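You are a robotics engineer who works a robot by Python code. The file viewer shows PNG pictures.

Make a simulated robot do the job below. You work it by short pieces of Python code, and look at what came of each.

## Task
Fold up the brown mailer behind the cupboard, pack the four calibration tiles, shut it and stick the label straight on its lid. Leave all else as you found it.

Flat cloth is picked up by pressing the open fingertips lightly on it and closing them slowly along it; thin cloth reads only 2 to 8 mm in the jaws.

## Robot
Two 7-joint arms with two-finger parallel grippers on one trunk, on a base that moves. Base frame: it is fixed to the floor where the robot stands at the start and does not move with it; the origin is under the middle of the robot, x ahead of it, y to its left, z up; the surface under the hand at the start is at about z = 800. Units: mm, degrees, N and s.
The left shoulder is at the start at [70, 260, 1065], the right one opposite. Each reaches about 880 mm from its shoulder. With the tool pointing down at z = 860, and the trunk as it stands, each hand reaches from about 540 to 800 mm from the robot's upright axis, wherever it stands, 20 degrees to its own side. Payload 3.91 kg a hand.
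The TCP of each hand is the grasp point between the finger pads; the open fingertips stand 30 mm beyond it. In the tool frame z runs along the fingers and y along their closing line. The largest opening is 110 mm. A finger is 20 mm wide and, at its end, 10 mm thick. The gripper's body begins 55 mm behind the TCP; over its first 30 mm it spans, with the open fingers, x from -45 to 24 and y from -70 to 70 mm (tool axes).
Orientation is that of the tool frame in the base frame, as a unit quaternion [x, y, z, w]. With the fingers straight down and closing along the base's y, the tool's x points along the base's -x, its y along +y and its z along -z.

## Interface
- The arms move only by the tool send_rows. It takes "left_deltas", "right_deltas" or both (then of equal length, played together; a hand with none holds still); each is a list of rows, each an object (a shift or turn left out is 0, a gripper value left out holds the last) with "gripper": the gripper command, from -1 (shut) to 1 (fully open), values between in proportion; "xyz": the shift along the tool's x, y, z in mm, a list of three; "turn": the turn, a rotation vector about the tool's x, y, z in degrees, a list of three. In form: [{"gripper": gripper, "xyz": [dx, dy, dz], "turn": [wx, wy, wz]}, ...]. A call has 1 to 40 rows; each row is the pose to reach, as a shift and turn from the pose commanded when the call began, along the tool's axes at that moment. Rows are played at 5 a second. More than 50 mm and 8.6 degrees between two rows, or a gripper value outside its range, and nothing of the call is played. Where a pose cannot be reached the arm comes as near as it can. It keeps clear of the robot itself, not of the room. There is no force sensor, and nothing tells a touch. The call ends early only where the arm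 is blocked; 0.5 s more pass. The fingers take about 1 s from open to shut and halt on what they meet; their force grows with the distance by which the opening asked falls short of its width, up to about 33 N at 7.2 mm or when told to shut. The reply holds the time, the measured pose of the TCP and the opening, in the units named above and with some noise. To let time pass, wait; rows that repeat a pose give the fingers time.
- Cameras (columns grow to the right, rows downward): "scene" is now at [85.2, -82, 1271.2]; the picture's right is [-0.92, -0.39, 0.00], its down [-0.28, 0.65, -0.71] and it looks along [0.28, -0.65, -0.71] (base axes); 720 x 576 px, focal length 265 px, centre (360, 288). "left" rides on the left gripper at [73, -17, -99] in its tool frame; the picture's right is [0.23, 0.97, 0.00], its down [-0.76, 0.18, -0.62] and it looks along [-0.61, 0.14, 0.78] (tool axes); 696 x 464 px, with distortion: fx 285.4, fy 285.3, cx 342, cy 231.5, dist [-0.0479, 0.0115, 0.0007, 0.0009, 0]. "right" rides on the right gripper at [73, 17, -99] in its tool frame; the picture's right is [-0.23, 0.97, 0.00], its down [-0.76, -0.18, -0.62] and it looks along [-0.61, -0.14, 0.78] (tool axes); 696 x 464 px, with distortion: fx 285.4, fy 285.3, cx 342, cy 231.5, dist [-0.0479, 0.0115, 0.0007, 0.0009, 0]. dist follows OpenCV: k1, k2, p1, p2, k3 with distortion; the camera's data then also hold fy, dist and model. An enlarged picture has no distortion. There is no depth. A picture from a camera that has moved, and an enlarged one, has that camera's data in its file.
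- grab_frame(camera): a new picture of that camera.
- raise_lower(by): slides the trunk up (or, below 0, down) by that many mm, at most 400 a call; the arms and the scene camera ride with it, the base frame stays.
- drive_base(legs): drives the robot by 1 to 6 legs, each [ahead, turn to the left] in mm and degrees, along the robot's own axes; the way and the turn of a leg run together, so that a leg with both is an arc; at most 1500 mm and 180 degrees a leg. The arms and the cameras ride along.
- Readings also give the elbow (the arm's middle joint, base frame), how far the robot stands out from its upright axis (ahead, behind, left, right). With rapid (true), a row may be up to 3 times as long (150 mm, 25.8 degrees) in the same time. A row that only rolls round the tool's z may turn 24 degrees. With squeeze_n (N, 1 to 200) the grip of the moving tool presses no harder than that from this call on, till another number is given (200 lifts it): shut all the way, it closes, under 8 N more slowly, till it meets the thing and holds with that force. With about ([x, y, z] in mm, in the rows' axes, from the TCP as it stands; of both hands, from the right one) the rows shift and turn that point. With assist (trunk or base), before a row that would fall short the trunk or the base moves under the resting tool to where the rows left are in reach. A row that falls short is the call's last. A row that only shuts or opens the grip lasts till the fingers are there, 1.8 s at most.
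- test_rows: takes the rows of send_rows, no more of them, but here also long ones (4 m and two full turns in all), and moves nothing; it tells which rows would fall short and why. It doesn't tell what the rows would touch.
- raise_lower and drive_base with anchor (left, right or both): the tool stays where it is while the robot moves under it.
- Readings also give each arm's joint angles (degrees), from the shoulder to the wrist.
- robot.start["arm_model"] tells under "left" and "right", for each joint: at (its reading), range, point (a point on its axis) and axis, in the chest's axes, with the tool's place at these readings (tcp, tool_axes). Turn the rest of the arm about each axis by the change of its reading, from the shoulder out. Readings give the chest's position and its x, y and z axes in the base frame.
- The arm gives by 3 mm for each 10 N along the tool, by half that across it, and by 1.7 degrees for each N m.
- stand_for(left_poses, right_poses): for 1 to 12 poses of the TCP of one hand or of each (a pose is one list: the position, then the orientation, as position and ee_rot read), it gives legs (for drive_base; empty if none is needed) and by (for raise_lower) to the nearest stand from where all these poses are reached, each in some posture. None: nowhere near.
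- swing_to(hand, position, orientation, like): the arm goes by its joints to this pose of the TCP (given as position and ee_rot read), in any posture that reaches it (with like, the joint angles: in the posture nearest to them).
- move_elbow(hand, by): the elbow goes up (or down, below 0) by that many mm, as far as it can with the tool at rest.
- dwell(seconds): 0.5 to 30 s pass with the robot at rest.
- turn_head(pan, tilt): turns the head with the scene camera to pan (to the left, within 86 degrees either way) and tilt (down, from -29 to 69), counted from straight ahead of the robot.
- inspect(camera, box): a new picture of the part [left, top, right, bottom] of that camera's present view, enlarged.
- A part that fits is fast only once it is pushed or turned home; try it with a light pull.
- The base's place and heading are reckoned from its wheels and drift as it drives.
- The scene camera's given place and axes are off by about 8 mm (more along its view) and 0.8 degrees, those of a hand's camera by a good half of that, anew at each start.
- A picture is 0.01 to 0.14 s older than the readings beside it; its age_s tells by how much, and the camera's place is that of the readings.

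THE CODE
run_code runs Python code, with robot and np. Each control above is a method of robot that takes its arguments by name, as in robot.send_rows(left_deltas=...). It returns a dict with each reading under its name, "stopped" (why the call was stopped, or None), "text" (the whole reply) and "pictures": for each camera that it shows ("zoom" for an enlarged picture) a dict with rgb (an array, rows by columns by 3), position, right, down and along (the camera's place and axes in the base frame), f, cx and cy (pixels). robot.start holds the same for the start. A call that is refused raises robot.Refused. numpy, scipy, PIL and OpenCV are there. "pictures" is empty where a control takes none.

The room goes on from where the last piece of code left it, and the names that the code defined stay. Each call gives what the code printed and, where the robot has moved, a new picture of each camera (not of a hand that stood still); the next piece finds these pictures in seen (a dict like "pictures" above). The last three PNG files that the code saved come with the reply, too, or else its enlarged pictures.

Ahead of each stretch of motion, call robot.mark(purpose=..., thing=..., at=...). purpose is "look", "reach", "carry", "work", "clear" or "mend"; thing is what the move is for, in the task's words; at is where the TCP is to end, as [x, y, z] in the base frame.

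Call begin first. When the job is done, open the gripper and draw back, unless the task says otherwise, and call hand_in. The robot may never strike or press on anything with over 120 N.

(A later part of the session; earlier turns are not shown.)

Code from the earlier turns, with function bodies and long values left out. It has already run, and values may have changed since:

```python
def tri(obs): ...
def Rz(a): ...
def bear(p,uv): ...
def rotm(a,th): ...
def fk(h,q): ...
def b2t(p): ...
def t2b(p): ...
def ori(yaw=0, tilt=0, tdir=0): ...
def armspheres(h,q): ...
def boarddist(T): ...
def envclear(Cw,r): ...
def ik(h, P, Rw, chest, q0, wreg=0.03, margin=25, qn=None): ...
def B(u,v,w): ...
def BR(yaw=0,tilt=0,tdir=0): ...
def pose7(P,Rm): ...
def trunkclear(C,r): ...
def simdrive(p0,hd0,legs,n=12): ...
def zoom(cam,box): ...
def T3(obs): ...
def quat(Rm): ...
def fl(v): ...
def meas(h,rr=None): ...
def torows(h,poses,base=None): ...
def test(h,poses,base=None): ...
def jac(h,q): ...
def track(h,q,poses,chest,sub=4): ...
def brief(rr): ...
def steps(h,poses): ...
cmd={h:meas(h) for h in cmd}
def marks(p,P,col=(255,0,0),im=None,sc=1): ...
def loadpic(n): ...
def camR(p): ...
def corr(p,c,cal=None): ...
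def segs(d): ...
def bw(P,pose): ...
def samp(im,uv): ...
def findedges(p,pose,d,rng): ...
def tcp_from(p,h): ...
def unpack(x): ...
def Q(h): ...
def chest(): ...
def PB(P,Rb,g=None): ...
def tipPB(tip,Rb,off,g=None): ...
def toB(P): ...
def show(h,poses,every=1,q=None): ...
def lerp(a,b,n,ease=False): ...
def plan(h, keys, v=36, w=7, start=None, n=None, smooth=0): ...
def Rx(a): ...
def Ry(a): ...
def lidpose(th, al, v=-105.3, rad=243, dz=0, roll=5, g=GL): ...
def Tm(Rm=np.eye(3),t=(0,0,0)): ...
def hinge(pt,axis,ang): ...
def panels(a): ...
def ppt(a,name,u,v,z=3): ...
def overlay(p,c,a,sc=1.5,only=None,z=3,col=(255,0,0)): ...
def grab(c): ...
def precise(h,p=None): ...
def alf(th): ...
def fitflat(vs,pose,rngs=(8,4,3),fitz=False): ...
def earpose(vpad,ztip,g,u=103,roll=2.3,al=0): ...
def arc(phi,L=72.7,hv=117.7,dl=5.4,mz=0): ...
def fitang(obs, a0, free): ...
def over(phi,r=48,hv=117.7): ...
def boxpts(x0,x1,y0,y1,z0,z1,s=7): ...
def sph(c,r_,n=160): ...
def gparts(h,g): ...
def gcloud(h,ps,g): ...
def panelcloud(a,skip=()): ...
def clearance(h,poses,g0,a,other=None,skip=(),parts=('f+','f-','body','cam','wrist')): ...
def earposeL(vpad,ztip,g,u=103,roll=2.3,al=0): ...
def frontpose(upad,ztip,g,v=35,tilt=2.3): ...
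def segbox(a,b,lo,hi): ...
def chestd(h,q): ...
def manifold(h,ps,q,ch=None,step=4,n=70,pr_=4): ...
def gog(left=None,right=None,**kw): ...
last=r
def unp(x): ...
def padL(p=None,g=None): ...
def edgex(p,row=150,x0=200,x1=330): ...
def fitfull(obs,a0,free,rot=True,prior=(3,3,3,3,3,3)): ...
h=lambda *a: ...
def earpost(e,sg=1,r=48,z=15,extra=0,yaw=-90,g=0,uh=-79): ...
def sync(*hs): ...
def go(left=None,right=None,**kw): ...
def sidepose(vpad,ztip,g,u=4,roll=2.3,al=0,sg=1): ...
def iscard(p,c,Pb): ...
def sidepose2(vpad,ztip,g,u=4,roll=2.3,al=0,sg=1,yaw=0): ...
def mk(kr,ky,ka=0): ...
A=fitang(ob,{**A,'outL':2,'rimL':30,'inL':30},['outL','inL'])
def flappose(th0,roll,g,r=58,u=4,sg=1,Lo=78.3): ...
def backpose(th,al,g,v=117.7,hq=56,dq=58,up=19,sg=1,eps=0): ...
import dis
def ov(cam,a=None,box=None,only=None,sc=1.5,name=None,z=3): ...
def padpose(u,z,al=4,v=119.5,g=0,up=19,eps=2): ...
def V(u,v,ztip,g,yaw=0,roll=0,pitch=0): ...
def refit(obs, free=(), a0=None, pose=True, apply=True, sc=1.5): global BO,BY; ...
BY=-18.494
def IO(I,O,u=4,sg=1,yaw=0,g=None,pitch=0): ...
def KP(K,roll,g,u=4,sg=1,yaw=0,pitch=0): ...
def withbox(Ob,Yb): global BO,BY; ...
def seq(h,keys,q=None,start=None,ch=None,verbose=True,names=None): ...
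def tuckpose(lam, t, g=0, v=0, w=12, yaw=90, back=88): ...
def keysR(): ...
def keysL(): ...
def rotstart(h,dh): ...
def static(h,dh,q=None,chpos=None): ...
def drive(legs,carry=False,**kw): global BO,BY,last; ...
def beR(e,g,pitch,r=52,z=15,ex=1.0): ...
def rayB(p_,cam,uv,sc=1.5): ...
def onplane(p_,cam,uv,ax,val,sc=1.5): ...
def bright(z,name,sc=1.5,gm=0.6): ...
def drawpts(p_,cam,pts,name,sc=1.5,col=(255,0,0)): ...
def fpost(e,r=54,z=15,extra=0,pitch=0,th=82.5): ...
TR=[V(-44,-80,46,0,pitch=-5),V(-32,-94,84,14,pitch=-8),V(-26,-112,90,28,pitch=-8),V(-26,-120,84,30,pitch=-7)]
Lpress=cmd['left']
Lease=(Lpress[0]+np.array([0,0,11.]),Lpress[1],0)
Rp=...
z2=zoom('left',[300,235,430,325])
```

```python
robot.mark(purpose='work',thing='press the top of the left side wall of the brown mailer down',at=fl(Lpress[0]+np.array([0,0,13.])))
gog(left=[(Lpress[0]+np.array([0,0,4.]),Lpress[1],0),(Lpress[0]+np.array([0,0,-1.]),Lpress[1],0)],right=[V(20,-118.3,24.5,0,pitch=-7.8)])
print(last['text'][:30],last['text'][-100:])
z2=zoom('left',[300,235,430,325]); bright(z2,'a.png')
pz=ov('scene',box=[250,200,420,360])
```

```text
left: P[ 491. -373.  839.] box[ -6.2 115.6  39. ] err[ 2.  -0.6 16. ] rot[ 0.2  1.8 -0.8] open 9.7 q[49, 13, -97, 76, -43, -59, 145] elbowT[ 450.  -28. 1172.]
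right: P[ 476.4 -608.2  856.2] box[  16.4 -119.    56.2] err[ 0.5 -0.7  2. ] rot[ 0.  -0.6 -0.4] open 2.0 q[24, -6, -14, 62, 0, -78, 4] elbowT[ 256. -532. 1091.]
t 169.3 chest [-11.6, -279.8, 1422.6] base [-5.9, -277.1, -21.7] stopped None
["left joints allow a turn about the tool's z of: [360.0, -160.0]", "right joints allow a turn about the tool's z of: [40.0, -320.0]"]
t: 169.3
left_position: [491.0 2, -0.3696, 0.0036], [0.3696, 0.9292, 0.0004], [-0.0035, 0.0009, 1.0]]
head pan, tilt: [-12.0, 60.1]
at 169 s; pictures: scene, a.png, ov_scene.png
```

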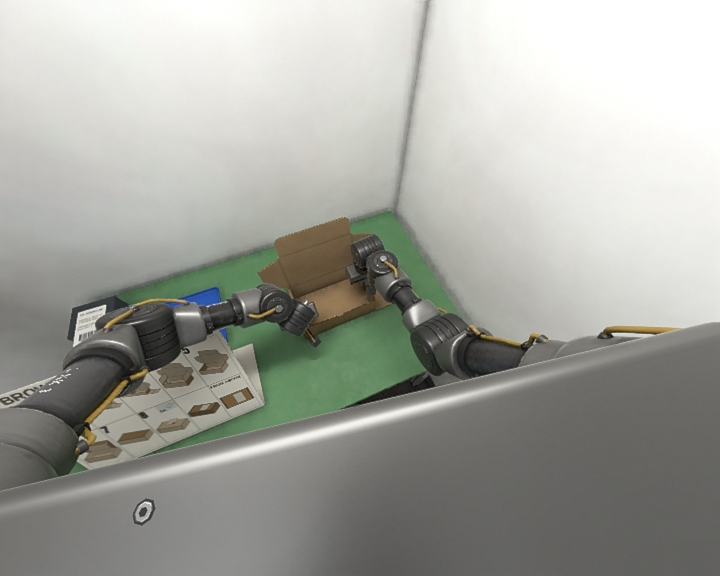

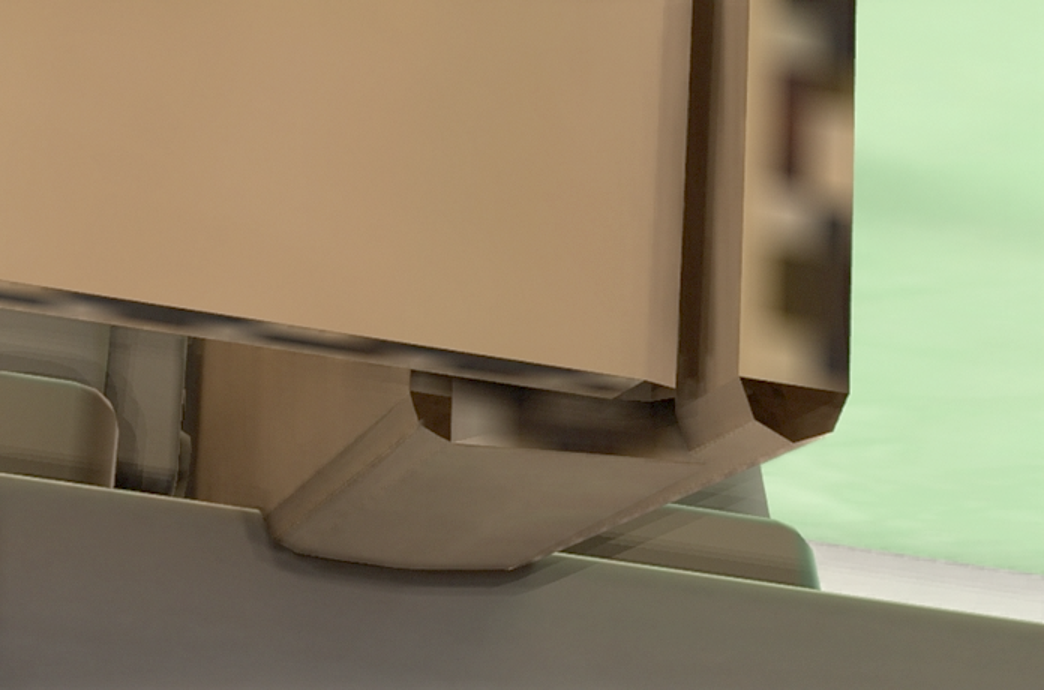

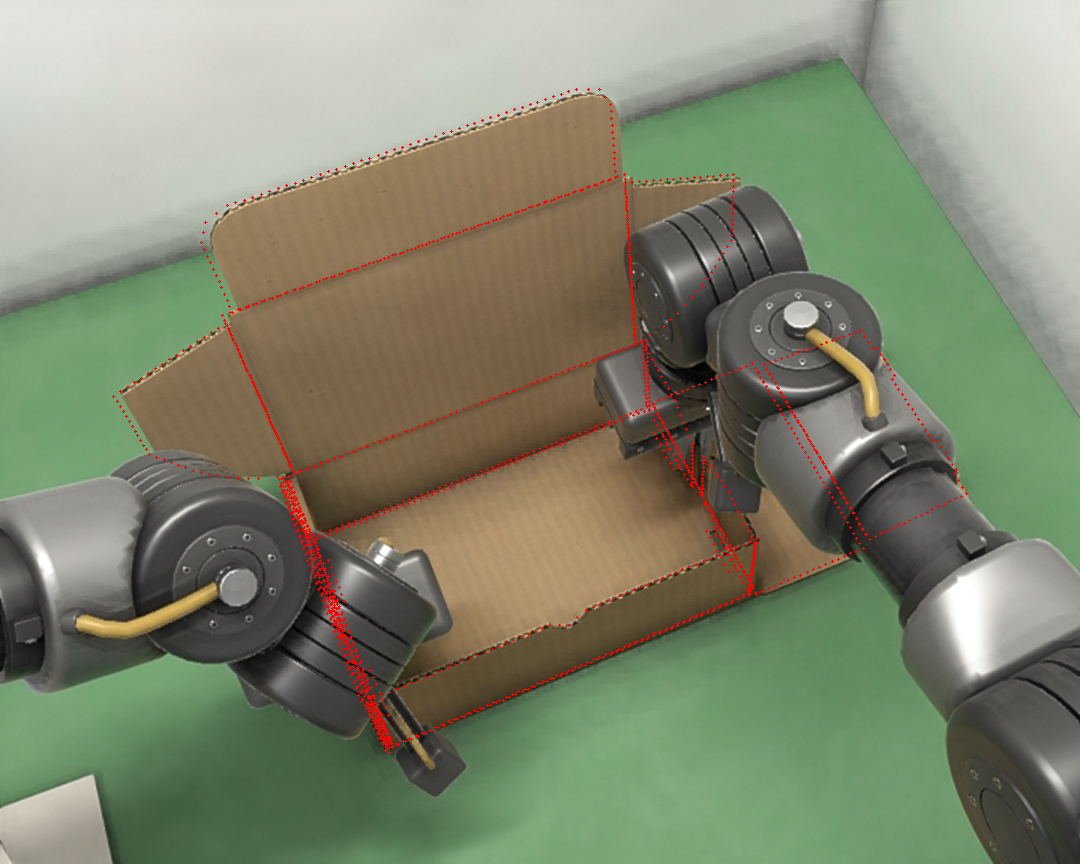

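```python
def tipB(q_): return toB(q_[0]+q_[1][:,2]*30)
def desc(q_):
    Rb=Rz(BY).T@q_[1]; t=tipB(q_); g=q_[2] or 0
    return 'tipc %s z %s y %s g %s f+ %s f- %s'%(t.round(1),Rb[:,2].round(2),Rb[:,1].round(2),g,(t+Rb[:,1]*g/2).round(1),(t-Rb[:,1]*g/2).round(1))
for ph in (0,3,6,10,20,30,45,65): print(ph,np.round(arc(ph,L=76.1,hv=199.6),1))
print(desc(sidepose(280,-2,94,sg=-1))); print(desc(sidepose2(280,-2,94,sg=-1))); print(desc(sidepose2(240,60,94,roll=20,sg=-1))); print(desc(sidepose2(240,60,94,roll=20,sg=1)))
for a_ in ((0,25,0),(30,20,0),(84,0,0)): print(a_,desc(flappose(*a_,sg=-1)))
dis.dis(arc)
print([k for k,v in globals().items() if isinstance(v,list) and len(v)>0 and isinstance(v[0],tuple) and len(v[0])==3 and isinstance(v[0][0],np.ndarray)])
```

```text
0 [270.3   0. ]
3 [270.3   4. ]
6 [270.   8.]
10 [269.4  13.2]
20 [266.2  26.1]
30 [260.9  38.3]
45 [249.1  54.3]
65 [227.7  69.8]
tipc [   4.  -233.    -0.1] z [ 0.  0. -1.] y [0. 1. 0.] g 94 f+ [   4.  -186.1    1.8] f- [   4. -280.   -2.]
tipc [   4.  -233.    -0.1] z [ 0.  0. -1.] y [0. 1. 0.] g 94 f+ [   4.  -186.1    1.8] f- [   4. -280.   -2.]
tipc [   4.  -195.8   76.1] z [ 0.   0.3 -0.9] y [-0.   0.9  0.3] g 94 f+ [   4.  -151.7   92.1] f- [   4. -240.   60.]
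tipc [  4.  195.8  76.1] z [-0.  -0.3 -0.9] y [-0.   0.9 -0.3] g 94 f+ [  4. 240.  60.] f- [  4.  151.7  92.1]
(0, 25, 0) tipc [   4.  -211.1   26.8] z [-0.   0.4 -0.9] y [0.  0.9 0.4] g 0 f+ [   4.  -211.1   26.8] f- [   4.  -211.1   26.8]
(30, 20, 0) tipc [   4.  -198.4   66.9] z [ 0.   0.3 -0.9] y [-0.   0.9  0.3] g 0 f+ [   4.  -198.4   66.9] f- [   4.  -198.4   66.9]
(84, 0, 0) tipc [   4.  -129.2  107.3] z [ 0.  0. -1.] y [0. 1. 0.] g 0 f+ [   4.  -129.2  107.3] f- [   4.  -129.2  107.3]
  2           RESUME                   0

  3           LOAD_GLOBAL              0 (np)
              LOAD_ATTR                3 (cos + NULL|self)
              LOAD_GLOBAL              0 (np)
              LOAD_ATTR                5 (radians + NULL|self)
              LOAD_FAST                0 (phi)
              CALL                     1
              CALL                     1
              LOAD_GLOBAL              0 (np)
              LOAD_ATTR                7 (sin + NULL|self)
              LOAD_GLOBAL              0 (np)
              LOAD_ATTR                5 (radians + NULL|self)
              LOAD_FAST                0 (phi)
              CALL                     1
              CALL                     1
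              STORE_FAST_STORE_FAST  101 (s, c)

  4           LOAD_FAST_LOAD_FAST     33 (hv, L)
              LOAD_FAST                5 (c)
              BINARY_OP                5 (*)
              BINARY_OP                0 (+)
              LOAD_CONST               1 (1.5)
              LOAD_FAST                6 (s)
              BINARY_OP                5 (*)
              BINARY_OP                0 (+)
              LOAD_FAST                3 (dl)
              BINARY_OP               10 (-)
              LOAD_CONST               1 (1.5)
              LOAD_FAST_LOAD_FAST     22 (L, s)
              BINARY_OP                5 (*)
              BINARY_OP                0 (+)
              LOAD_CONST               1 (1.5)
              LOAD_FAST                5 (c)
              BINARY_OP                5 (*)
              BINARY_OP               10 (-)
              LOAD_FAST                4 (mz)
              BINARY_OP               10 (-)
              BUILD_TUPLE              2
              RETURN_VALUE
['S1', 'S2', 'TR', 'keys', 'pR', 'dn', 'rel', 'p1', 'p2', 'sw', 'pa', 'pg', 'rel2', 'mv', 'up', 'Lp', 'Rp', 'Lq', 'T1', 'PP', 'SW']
at 169 s; pictures: none, as the robot has not moved
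```

```python
with withbox([347.3,-548.35,800],-18.49):
    for nm in ('pR','dn','rel','p1','p2','sw','pa','pg','rel2','mv','up'):
        print('==',nm,len(globals()[nm]))
        for q_ in globals()[nm]:
            Rb=Rz(BY).T@q_[1]; t=tipB(q_); g=q_[2] or 0
            print('   tip',t.round(0),'f+',(t+Rb[:,1]*g/2).round(1),'z',Rb[:,2].round(2),'g',None if q_[2] is None else round(q_[2]))
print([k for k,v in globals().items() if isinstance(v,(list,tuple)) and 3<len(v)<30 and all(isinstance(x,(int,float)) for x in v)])
```

```text
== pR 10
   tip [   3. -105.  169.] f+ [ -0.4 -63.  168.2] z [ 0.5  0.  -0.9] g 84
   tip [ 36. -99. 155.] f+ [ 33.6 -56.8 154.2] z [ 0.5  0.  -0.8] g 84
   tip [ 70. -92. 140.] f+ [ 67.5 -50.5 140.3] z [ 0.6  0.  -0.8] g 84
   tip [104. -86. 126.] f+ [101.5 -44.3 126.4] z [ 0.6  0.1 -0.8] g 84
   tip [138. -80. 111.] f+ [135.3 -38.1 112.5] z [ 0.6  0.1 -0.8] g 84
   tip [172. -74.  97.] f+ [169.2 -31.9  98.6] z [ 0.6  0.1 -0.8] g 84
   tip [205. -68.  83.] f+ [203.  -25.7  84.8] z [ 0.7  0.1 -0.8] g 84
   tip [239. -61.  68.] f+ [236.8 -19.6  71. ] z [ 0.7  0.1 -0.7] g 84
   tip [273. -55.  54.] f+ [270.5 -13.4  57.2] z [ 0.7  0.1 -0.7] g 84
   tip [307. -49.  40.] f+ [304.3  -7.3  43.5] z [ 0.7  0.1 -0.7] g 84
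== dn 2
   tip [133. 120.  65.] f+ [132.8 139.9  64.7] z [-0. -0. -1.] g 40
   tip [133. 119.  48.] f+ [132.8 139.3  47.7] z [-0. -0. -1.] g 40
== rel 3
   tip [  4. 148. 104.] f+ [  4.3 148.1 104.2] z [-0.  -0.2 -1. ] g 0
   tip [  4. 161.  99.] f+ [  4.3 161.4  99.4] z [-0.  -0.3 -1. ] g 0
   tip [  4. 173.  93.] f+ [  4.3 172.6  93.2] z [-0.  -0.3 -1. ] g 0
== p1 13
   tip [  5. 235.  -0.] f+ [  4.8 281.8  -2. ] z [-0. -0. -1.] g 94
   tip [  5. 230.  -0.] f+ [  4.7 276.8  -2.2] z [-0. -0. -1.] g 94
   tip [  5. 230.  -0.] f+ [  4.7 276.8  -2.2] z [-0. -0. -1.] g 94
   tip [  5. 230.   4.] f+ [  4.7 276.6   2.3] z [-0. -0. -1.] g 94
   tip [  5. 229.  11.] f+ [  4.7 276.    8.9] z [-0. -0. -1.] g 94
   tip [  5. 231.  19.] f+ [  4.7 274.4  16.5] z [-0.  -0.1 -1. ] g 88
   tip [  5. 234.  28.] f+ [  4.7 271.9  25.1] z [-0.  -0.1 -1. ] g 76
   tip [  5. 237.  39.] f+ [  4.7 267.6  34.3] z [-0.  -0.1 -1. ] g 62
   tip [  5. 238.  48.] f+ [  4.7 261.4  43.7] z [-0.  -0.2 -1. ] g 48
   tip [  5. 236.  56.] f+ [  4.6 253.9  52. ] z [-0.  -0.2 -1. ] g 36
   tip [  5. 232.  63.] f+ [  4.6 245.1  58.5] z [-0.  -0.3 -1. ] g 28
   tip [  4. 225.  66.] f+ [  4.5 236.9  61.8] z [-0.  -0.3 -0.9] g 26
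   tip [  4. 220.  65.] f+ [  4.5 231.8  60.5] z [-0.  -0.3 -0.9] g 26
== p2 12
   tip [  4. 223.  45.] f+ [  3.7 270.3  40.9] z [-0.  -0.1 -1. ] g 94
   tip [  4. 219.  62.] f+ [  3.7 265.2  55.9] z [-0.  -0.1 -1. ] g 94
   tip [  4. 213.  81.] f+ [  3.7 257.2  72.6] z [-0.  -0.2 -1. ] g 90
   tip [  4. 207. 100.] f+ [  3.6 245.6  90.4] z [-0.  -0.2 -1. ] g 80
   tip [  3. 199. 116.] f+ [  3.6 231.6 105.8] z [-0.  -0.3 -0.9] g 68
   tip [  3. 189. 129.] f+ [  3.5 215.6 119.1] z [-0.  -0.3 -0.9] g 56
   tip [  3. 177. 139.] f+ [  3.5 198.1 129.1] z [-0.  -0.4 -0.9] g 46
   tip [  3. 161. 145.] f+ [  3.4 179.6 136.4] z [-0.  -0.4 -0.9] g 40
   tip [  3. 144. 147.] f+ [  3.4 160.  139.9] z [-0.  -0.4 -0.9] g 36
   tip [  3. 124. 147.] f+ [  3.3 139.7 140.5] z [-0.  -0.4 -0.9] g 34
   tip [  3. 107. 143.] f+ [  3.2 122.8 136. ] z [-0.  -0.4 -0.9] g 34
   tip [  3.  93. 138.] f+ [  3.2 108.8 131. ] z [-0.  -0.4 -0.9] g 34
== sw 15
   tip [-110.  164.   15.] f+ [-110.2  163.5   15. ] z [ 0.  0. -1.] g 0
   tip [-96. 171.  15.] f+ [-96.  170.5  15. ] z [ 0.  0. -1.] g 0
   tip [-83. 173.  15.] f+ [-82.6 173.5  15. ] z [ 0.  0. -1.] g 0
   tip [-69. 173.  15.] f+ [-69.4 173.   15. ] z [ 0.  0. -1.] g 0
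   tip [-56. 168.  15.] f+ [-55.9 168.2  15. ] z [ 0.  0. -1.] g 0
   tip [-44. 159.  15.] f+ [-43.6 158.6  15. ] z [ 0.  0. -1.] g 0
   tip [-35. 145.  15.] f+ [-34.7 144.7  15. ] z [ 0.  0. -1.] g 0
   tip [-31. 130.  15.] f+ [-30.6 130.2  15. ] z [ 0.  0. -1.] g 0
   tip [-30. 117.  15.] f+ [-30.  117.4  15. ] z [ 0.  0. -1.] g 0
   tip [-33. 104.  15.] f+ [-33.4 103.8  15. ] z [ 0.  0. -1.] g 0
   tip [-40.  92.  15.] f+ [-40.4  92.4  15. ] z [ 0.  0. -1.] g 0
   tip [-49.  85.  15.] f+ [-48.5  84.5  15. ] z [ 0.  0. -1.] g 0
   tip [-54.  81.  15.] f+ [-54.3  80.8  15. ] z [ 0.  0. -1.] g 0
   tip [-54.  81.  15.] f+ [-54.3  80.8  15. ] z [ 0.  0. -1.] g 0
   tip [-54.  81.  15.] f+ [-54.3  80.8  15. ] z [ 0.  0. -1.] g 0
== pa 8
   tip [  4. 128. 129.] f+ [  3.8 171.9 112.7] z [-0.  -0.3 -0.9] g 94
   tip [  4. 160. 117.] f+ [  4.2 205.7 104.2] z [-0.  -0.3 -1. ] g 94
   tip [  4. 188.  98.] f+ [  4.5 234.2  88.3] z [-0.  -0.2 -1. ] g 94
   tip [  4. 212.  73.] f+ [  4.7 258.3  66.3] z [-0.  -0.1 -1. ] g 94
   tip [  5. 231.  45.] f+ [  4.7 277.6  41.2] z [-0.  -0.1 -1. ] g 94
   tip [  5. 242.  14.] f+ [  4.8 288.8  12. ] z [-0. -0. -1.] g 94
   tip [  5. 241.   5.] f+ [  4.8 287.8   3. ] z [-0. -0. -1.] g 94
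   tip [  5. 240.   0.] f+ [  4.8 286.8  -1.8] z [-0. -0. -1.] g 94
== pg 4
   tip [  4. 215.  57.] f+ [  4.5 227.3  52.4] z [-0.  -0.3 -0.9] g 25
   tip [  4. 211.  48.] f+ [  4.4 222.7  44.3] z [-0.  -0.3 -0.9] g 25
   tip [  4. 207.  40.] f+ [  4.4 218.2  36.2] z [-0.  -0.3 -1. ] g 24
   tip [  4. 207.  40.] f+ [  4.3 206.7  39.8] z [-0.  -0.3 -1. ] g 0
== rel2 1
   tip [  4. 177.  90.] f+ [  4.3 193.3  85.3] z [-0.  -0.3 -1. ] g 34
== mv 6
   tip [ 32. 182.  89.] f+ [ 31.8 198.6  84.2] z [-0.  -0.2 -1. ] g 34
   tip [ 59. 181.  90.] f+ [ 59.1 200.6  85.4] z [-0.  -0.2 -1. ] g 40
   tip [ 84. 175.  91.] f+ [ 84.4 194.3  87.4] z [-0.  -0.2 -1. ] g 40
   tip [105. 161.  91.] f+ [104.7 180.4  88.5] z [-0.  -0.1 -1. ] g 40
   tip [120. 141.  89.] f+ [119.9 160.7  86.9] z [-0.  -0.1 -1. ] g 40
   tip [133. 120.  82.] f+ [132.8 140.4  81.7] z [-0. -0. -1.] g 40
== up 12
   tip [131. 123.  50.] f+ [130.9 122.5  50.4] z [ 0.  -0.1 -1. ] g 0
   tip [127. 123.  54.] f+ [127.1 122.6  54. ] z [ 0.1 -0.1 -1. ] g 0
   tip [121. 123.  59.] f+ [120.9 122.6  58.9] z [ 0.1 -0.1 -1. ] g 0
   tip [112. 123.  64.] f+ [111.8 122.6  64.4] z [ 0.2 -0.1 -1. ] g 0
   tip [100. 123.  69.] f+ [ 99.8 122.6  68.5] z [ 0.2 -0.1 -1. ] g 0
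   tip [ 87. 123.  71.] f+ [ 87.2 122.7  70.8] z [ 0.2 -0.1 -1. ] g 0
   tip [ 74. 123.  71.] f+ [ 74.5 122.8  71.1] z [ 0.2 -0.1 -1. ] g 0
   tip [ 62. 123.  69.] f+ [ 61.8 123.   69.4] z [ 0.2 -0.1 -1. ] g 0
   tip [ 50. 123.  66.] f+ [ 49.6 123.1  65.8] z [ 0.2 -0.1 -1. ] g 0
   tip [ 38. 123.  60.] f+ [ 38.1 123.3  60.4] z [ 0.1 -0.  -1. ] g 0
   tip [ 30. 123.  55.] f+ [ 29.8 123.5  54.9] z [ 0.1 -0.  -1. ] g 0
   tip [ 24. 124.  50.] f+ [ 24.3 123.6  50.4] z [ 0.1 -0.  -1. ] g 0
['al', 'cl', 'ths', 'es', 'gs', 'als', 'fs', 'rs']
at 169 s; pictures: none, as the robot has not moved
```

```python
gog(left=[(Lpress[0]+np.array([0,0,2.]),Lpress[1],0)],squeeze_n=200,quiet=True)
def SP(vpad,z,g,roll=2.3,u=0): return sidepose2(vpad,z,g,u=u,roll=roll,sg=-1)
TR=[V(19,-119,27,16,pitch=-7.5),V(17,-120,62,22,pitch=-7),V(12,-134,92,40,pitch=-7),V(6,-170,92,62,pitch=-5),V(2,-210,70,84,pitch=-3),SP(284,34,94),SP(286,6,94)]
show('right',TR); clearance('right',TR[1:],16,A)
robot.mark(purpose='reach',thing='right side wall of the brown mailer',at=fl(TR[-1][0]))
gog(right=TR,squeeze_n=200)
A.update(efR=85,ebR=87)
pz=ov('scene',box=[270,215,440,365]); pr=ov('right')
```

```text
r 0 [  15. -119.   57.] [24, -6, -14, 62, -1, -80, 4] e 0.0 clr [152, 265, 821, 341, 105] trunk 25
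r 1 [  13. -120.   92.] [24, -6, -14, 70, -1, -87, 3] e 0.0 clr [152, 266, 822, 340, 140] trunk 25
r 2 [   8. -134.  122.] [23, -5, -12, 76, -2, -93, 2] e 0.0 clr [148, 271, 836, 348, 170] trunk 27
r 3 [   3. -170.  122.] [24, -4, -7, 76, -3, -95, -1] e 0.0 clr [136, 268, 857, 382, 170] trunk 31
r 4 [   0. -210.  100.] [25, -2, -3, 70, -5, -92, -4] e 0.0 clr [98, 263, 873, 417, 148] trunk 38
r 5 [  -0. -238.   66.] [29, -1, 2, 58, -6, -87, -8] e 0.0 clr [66, 252, 884, 425, 112] trunk 43
r 6 [   0. -240.   38.] [30, -1, 2, 50, -6, -81, -8] e 0.1 clr [64, 252, 885, 427, 84] trunk 45
right {'f+': (8, 'outR', 5), 'f-': (11, 'inR', 5), 'body': (34, 'dfR', 0), 'table': (90, 'body', 5), 'cam': (88, 'front', 0), 'wrist': (41, 'tuck', 0)}
left: P[ 490.9 -372.8  838.9] box[ -6.3 115.8  38.9] err[ 1.9 -0.4 12.9] rot[-0.1  2.  -0.9] open 8.9 q[49, 13, -97, 76, -43, -59, 145] elbowT[ 449.  -30. 1173.]
right: P[ 441.1 -724.4  839.1] box[  -0.2 -239.3   39.1] err[-0.2  0.9  1.2] rot[ 0.2 -0.5  0.1] open 94.2 q[30, -1, 2, 51, -6, -81, -8] elbowT[ 281. -581. 1110.]
t 172.5 chest [-10.3, -280.3, 1422.3] base [-5.9, -277.1, -21.7] stopped None
["right joints allow a turn about the tool's z of: [330.0, -310.0]"]
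at 173 s; pictures: scene, right, ov_scene.png, ov_right.png
```

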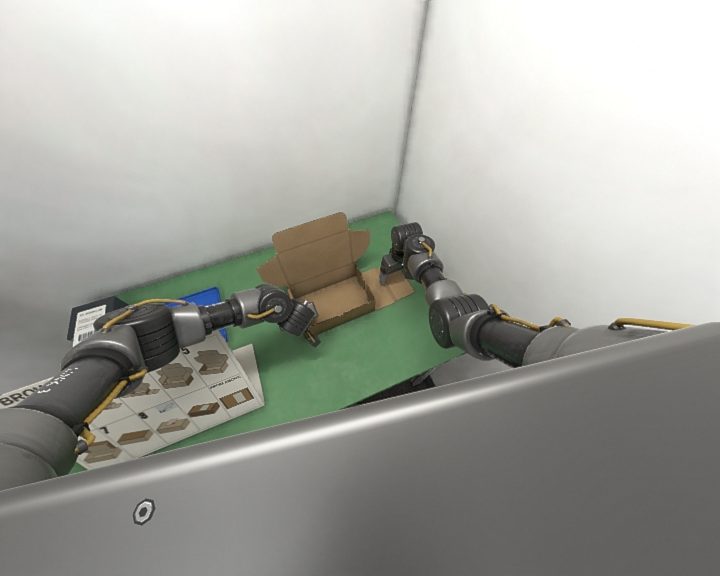

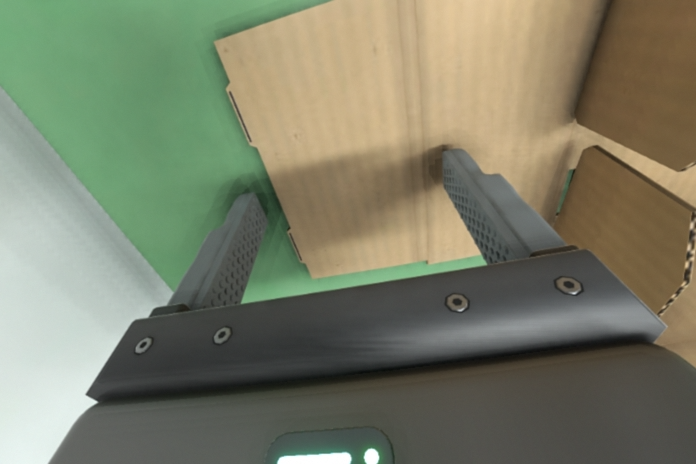

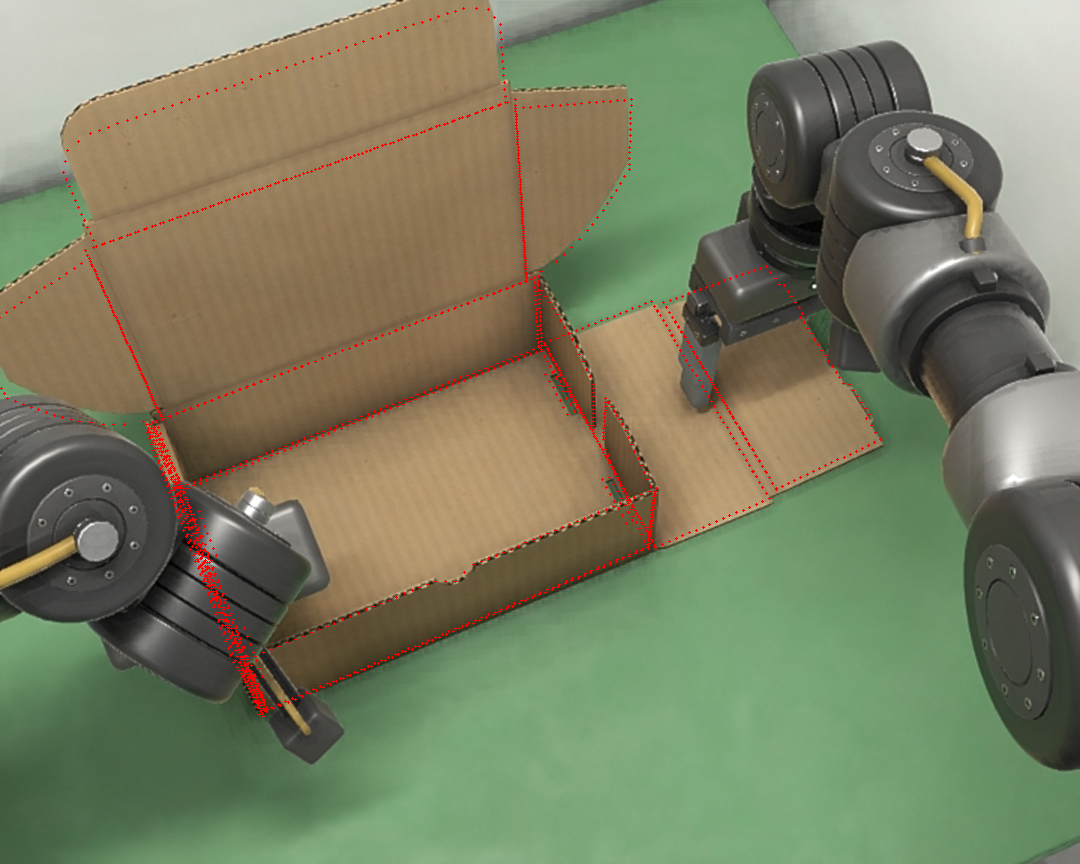

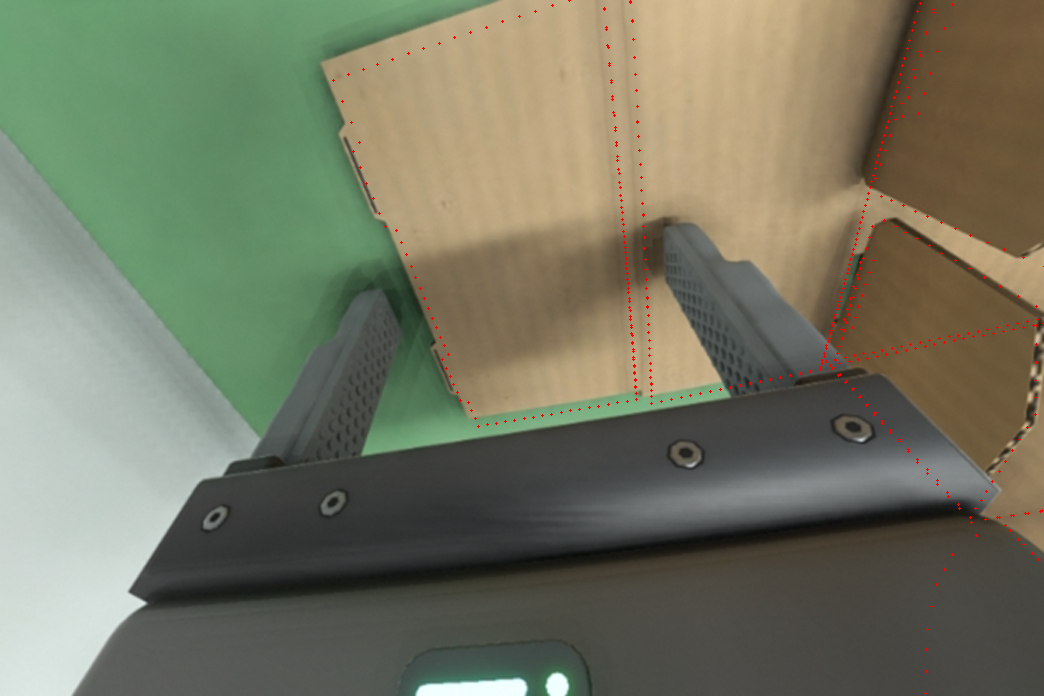

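```python
refit([('right',pr,'inR',-71.3,-276.4,3,(322,62)),('right',pr,'inR',71.3,-276.4,3,(469,418)),('right',pr,'inR',-27,-276.4,3,(385,221)),('right',pr,'outR',78,-196.3,3,(641,395)),
 ('scene',pz,'inR',-71.3,-276.4,3,(883,445)),('scene',pz,'outR',-78,-196.3,3,(773,503)),('scene',pz,'lid',302,110.5,1.4,(85,224)),('scene',pz,'lid',302,-110.5,1.4,(510,82)),('scene',pz,'front',-151.8,-118,1.4,(656,490)),('scene',pz,'front',-151.8,11,1.4,(436,580)),('scene',pz,'base',75.1,113,3,(190,484))],('back','front'))
path=[(283,-2,94,2.3),(276,-2.3,94,2.3),(270,-2.5,94,2.3),(270,-2.5,94,2.3),(269.8,2.3,94,2.3),(269.2,8.9,94,2.6),(267.6,16.5,88,3.8),(265.1,25.1,76,5.5),(260.8,34.3,62,8),(254.6,43.7,48,11),(247.1,52,36,14),(238.3,58.5,28,17),(230.1,61.8,26,19.5)]
P1=[SP(*x) for x in path]
show('right',P1,every=3); print(test('right',P1))
```

```text
shift u,v,yaw [-0.8 -1.8 -0.8] {'back': 84.7, 'front': 90.8} res [0.1, -0.5, 0.0, 1.0, 0.2, -1.3, 1.7, 1.5, 1.1, -0.1, -0.2, -0.3, -1.1, 0.5, 0.3, -0.3, 1.1, -0.2, -0.3, -0.2, 1.0, -0.6]
r 2 [   0. -224.   29.] [29, -1, 0, 50, -5, -80, -7] e 0.0 clr [78, 257, 883, 421, 76] trunk 42
r 5 [  -0. -224.   41.] [28, -2, 1, 54, -5, -83, -7] e 0.0 clr [78, 257, 882, 420, 87] trunk 41
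r 8 [   0. -234.   68.] [29, -3, 10, 58, -9, -89, -11] e 0.0 clr [60, 256, 879, 417, 110] trunk 40
r 11 [   0. -234.   91.] [31, -6, 23, 59, -12, -95, -16] e 0.0 clr [36, 255, 869, 405, 123] trunk 36
r 12 [  -0. -228.   94.] [32, -7, 25, 59, -12, -96, -17] e 0.0 clr [34, 255, 864, 400, 124] trunk 35
every row is in reach
at 173 s; pictures: scene
```

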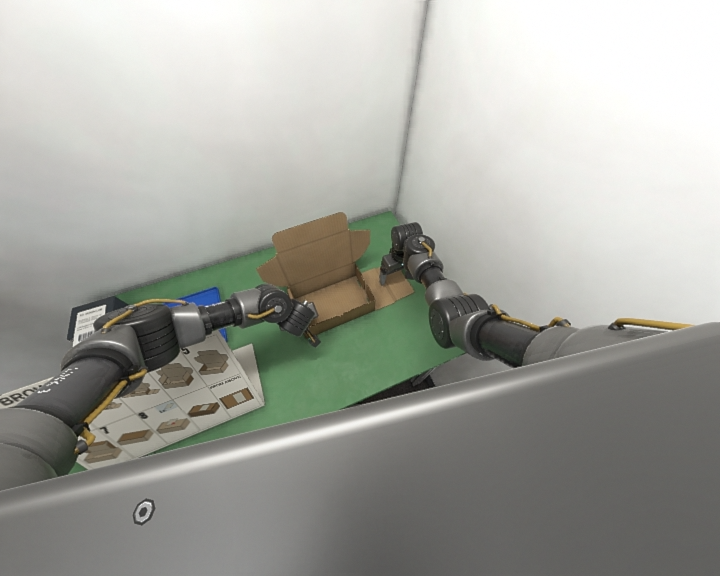

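```python
P1=[SP(x[0],x[1],94,x[3]) for x in path]
clearance('right',P1[6:],94,A,skip=('inR','rimR'))
robot.mark(purpose='work',thing='right side wall of the brown mailer',at=fl(P1[-1][0]))
gog(right=P1)
A.update(rimR=32,inR=33,outR=0)
pz=ov('scene',box=[270,215,440,365]); pr=ov('right')
```

```text
right {'f+': (21, 'outR', 0), 'f-': (69, 'outR', 6), 'body': (56, 'dfR', 6), 'table': (100, 'body', 0), 'cam': (91, 'front', 0), 'wrist': (62, 'dfR', 0)}
left: P[ 490.9 -372.7  838.8] box[ -7.2 117.6  38.8] err[ 1.9 -0.3 12.8] rot[-0.2  2.1 -0.8] open 8.9 q[49, 13, -97, 76, -43, -59, 145] elbowT[ 451.  -30. 1174.]
right: P[ 443.6 -684.7  911.3] box[  -0.4 -197.9  111.3] err[-0.4 -2.1  5.5] rot[-1.  -0.5  0. ] open 95.0 q[29, -10, 22, 66, -11, -99, -15] elbowT[ 287. -532. 1111.]
t 175.6 chest [-11.4, -279.9, 1422.9] base [-5.9, -277.1, -21.7] stopped None
["right joints allow a turn about the tool's z of: [290.0, -310.0]"]
at 176 s; pictures: scene, right, ov_scene.png, ov_right.png
```

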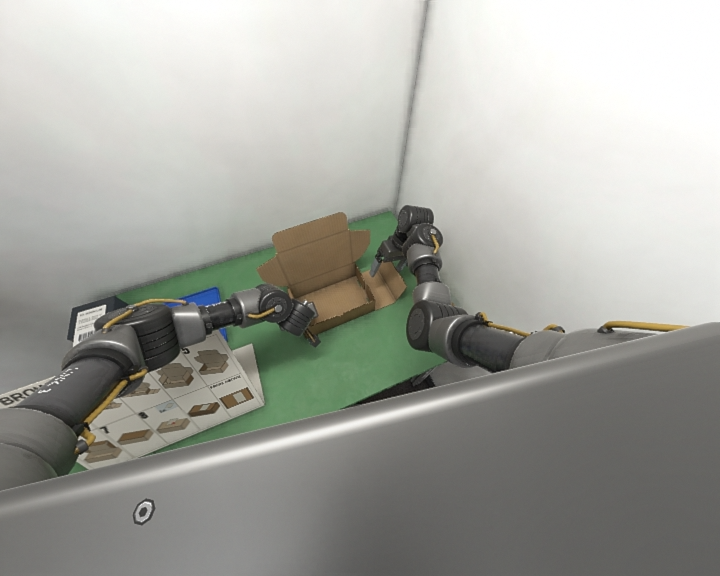

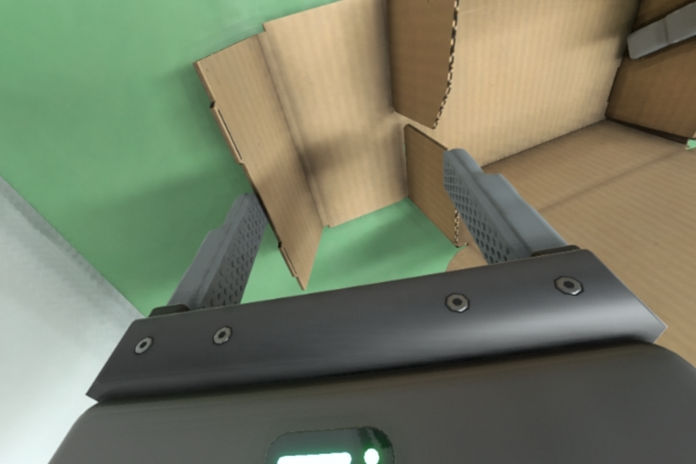

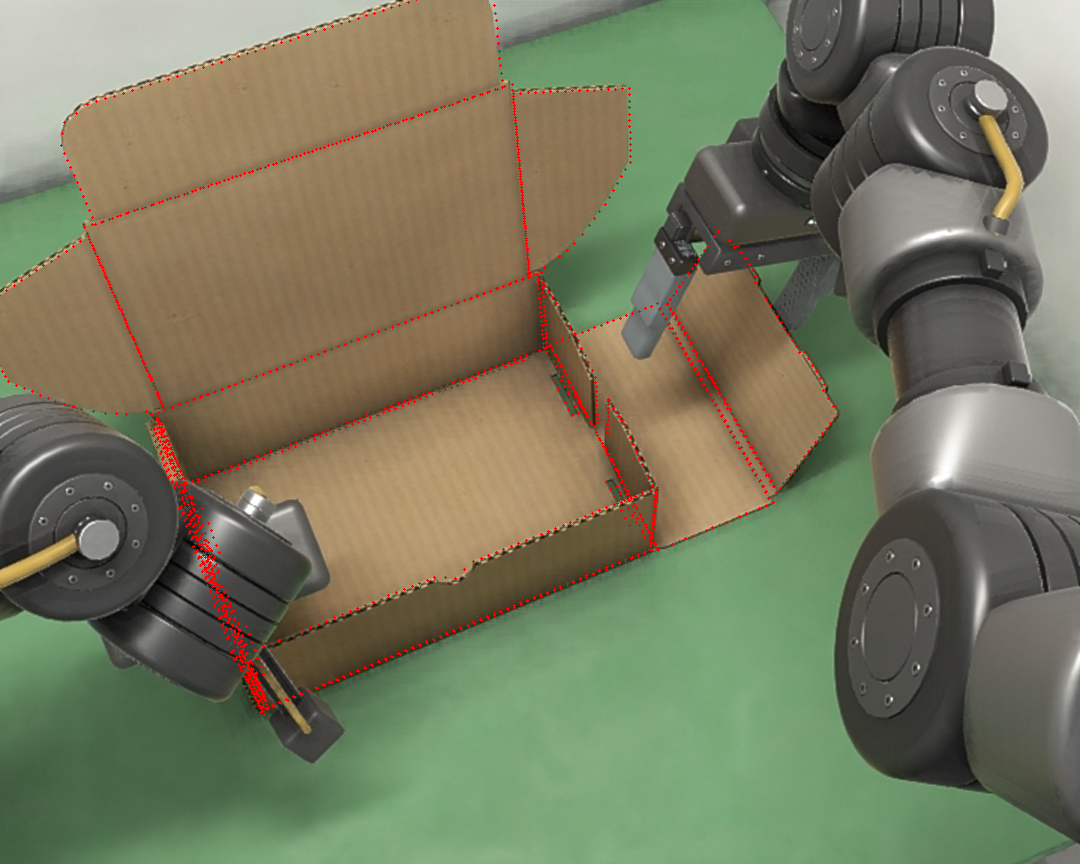

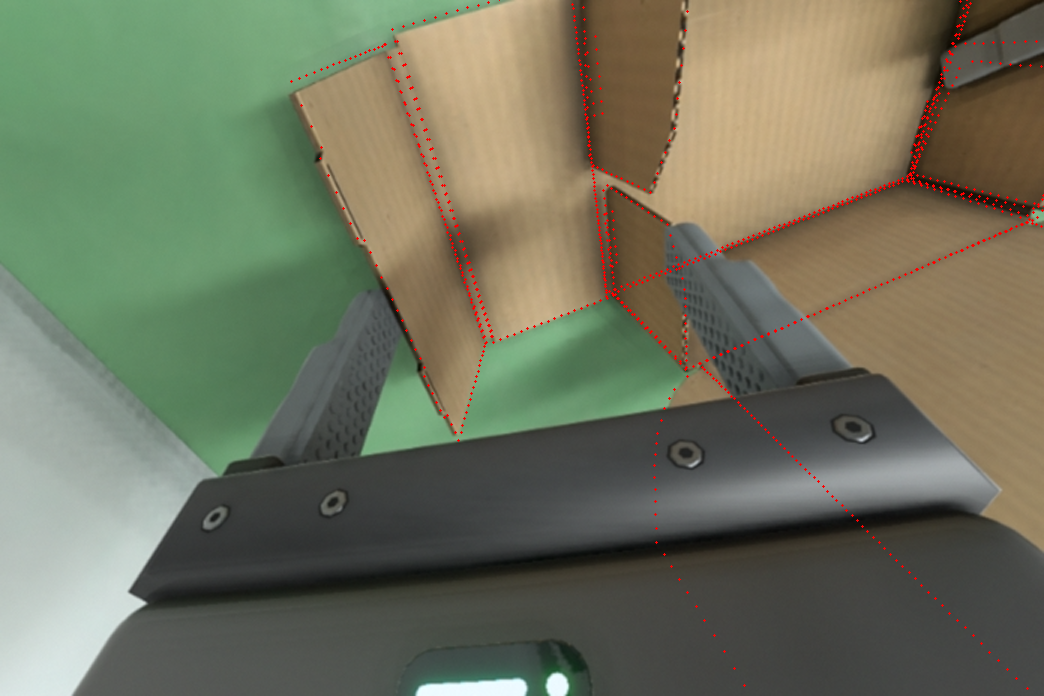

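```python
z1=zoom('right',[205,160,305,250]); bright(z1,'a.png',gm=0.8)
z2=zoom('scene',[380,255,410,280]); bright(z2,'b.png',gm=0.8,sc=1.2)
pp=precise('right'); print(desc((pp[0],pp[1],95)))
print(ppt(A,'inR',0,-276.4,0),ppt(A,'inR',0,-276.4,2.7))
```

```text
right true-cmd (box) [1.27, -1.7, 4.97] rot [-1.12, -0.51, 0.16] box [   1.3 -197.5  110.7]
tipc [   1.5 -188.1   82.3] z [ 0.   0.3 -0.9] y [-0.   0.9  0.3] g 95 f+ [   1.2 -143.    97.2] f- [   1.8 -233.1   67.3]
[   0.  -234.4   70.9] [   0.  -231.9   72.1]
at 176 s; pictures: a.png, b.png
```

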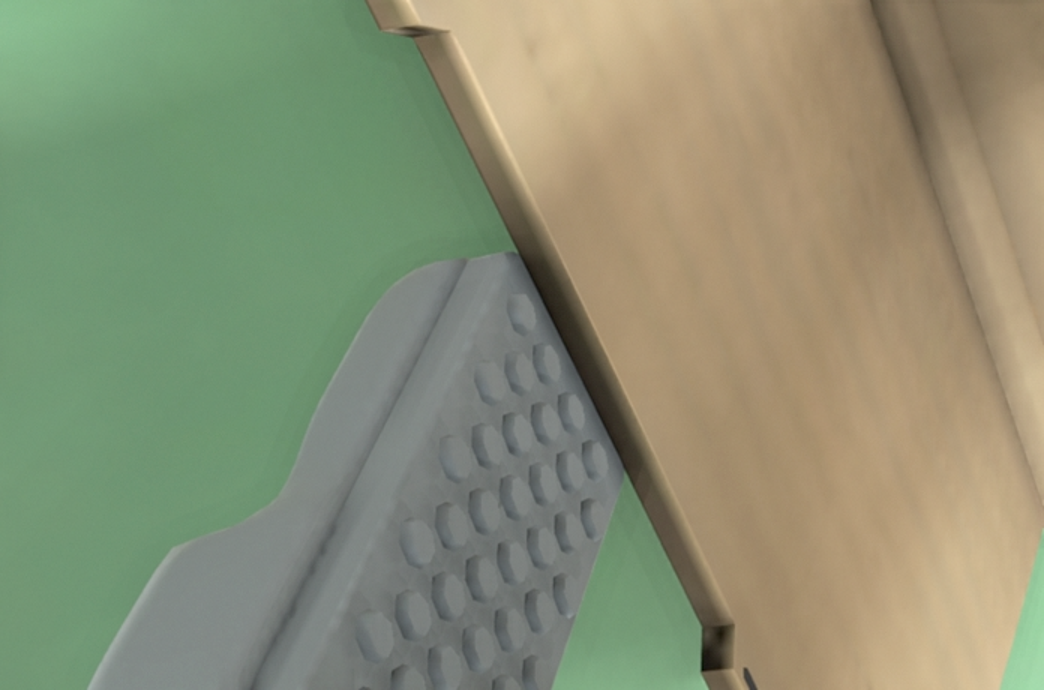

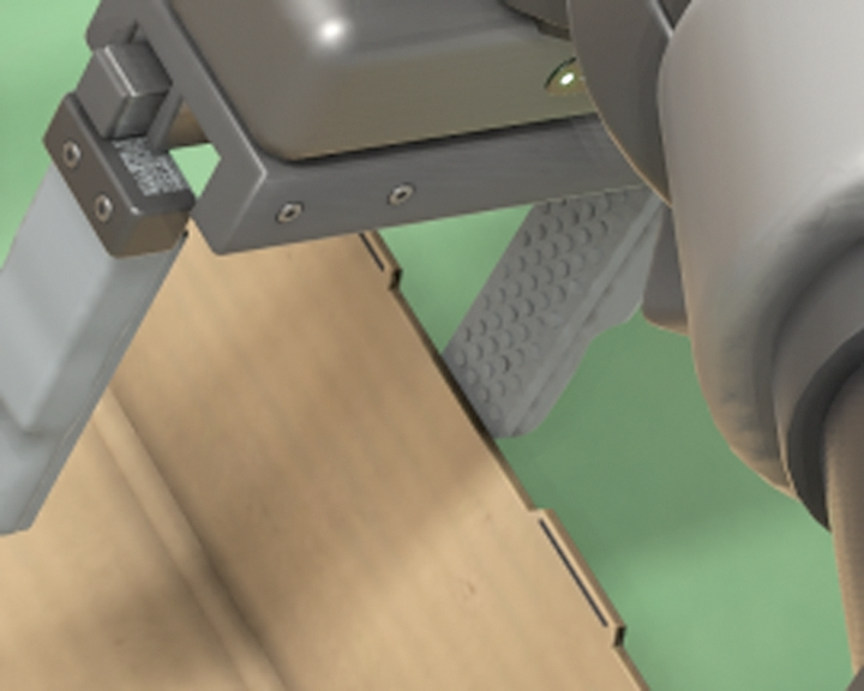

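```python
FP=lambda th,roll,g,r=66: flappose(th,roll,g,r=r,u=0,sg=-1)
print(desc(FP(3,18,0)))
P2=[SP(224,59,94,19.5),SP(218,51,78,19.5),SP(214,41,58,19),SP(212,36,38,18.5),SP(211.5,35.5,20,18),FP(3,18,0),FP(3,18,0)]
for q_ in P2: print(desc(q_))
ths=[3,11,21,32,43,54,65,75,84]; rls=[18,15,11,7,2,-3,-8,-13,-18]
P3=[FP(t,r_,0) for t,r_ in zip(ths,rls)][1:]
show('right',P2+P3,every=2); print(test('right',P2+P3))
clearance('right',P2,94,A,skip=('inR','rimR'))
gog(right=P2)
A.update(outR=3,rimR=34,inR=35)
pz=ov('scene',box=[270,215,440,365]); pr=ov('right')
```

```text
tipc [  -0.  -210.3   39.7] z [-0.   0.3 -0.9] y [0.  0.9 0.3] g 0 f+ [  -0.  -210.3   39.7] f- [  -0.  -210.3   39.7]
tipc [   0.  -179.7   74.7] z [ 0.   0.3 -0.9] y [-0.   0.9  0.3] g 94 f+ [   0.  -135.4   90.4] f- [   0. -224.   59.]
tipc [   0.  -181.2   64. ] z [ 0.   0.3 -0.9] y [-0.   0.9  0.3] g 78 f+ [   0.  -144.5   77. ] f- [   0. -218.   51.]
tipc [  -0.  -186.6   50.4] z [-0.   0.3 -0.9] y [-0.   0.9  0.3] g 58 f+ [  -0.  -159.2   59.9] f- [  -0. -214.   41.]
tipc [  -0. -194.   42.] z [-0.   0.3 -0.9] y [-0.   0.9  0.3] g 38 f+ [  -0.  -176.    48.1] f- [  -0. -212.   36.]
tipc [  -0.  -202.    38.6] z [-0.   0.3 -0.9] y [0.  0.9 0.3] g 20 f+ [  -0.  -192.5   41.7] f- [  -0.  -211.5   35.5]
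tipc [  -0.  -210.3   39.7] z [-0.   0.3 -0.9] y [0.  0.9 0.3] g 0 f+ [  -0.  -210.3   39.7] f- [  -0.  -210.3   39.7]
tipc [  -0.  -210.3   39.7] z [-0.   0.3 -0.9] y [0.  0.9 0.3] g 0 f+ [  -0.  -210.3   39.7] f- [  -0.  -210.3   39.7]
r 1 [   0. -191.   92.] [30, -9, 22, 62, -10, -96, -15] e 0.0 clr [71, 256, 843, 382, 121] trunk 26
r 3 [  -0. -204.   70.] [31, -7, 22, 56, -10, -91, -16] e 0.0 clr [62, 256, 857, 395, 101] trunk 32
r 5 [  -0. -220.   68.] [31, -6, 22, 54, -11, -91, -17] e 0.1 clr [47, 256, 868, 404, 99] trunk 36
r 7 [   0. -215.   80.] [30, -6, 18, 59, -10, -93, -14] e 0.0 clr [61, 256, 861, 400, 114] trunk 33
r 9 [   0. -195.  108.] [27, -6, 6, 69, -7, -97, -7] e 0.0 clr [100, 257, 855, 398, 151] trunk 30
r 11 [  -0. -164.  131.] [26, -3, -12, 74, -4, -100, 4] e 0.0 clr [130, 259, 863, 373, 176] trunk 33
r 13 [   0. -126.  141.] [28, -1, -29, 74, -1, -103, 15] e 0.0 clr [124, 260, 808, 317, 178] trunk 36
r 14 [  -0. -109.  142.] [30, -1, -36, 72, -1, -105, 20] e 0.0 clr [125, 261, 774, 284, 173] trunk 36
every row is in reach
right {'f+': (20, 'ebR', 1), 'f-': (37, 'outR', 4), 'body': (52, 'dfR', 1), 'table': (101, 'body', 4), 'cam': (114, 'front', 3), 'wrist': (74, 'dfR', 2)}
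left: P[ 490.9 -371.   838.2] box[ -7.5 119.3  38.2] err[ 1.6  1.4 12.2] rot[ 0.2  2.1 -0.8] open 8.9 q[49, 13, -97, 76, -43, -59, 145] elbowT[ 450.  -28. 1173.]
right: P[ 440.6 -706.5  869.2] box[   0.4 -219.9   69.2] err[ 0.4 -0.3  0.9] rot[-0.3 -0.6  0.1] open 2.1 q[31, -6, 22, 56, -11, -91, -17] elbowT[ 289. -552. 1111.]
t 177.4 chest [-10.9, -280.4, 1422.9] base [-5.9, -277.1, -21.7] stopped None
["right joints allow a turn about the tool's z of: [330.0, -310.0]"]
at 177 s; pictures: scene, right, ov_scene.png, ov_right.png
```

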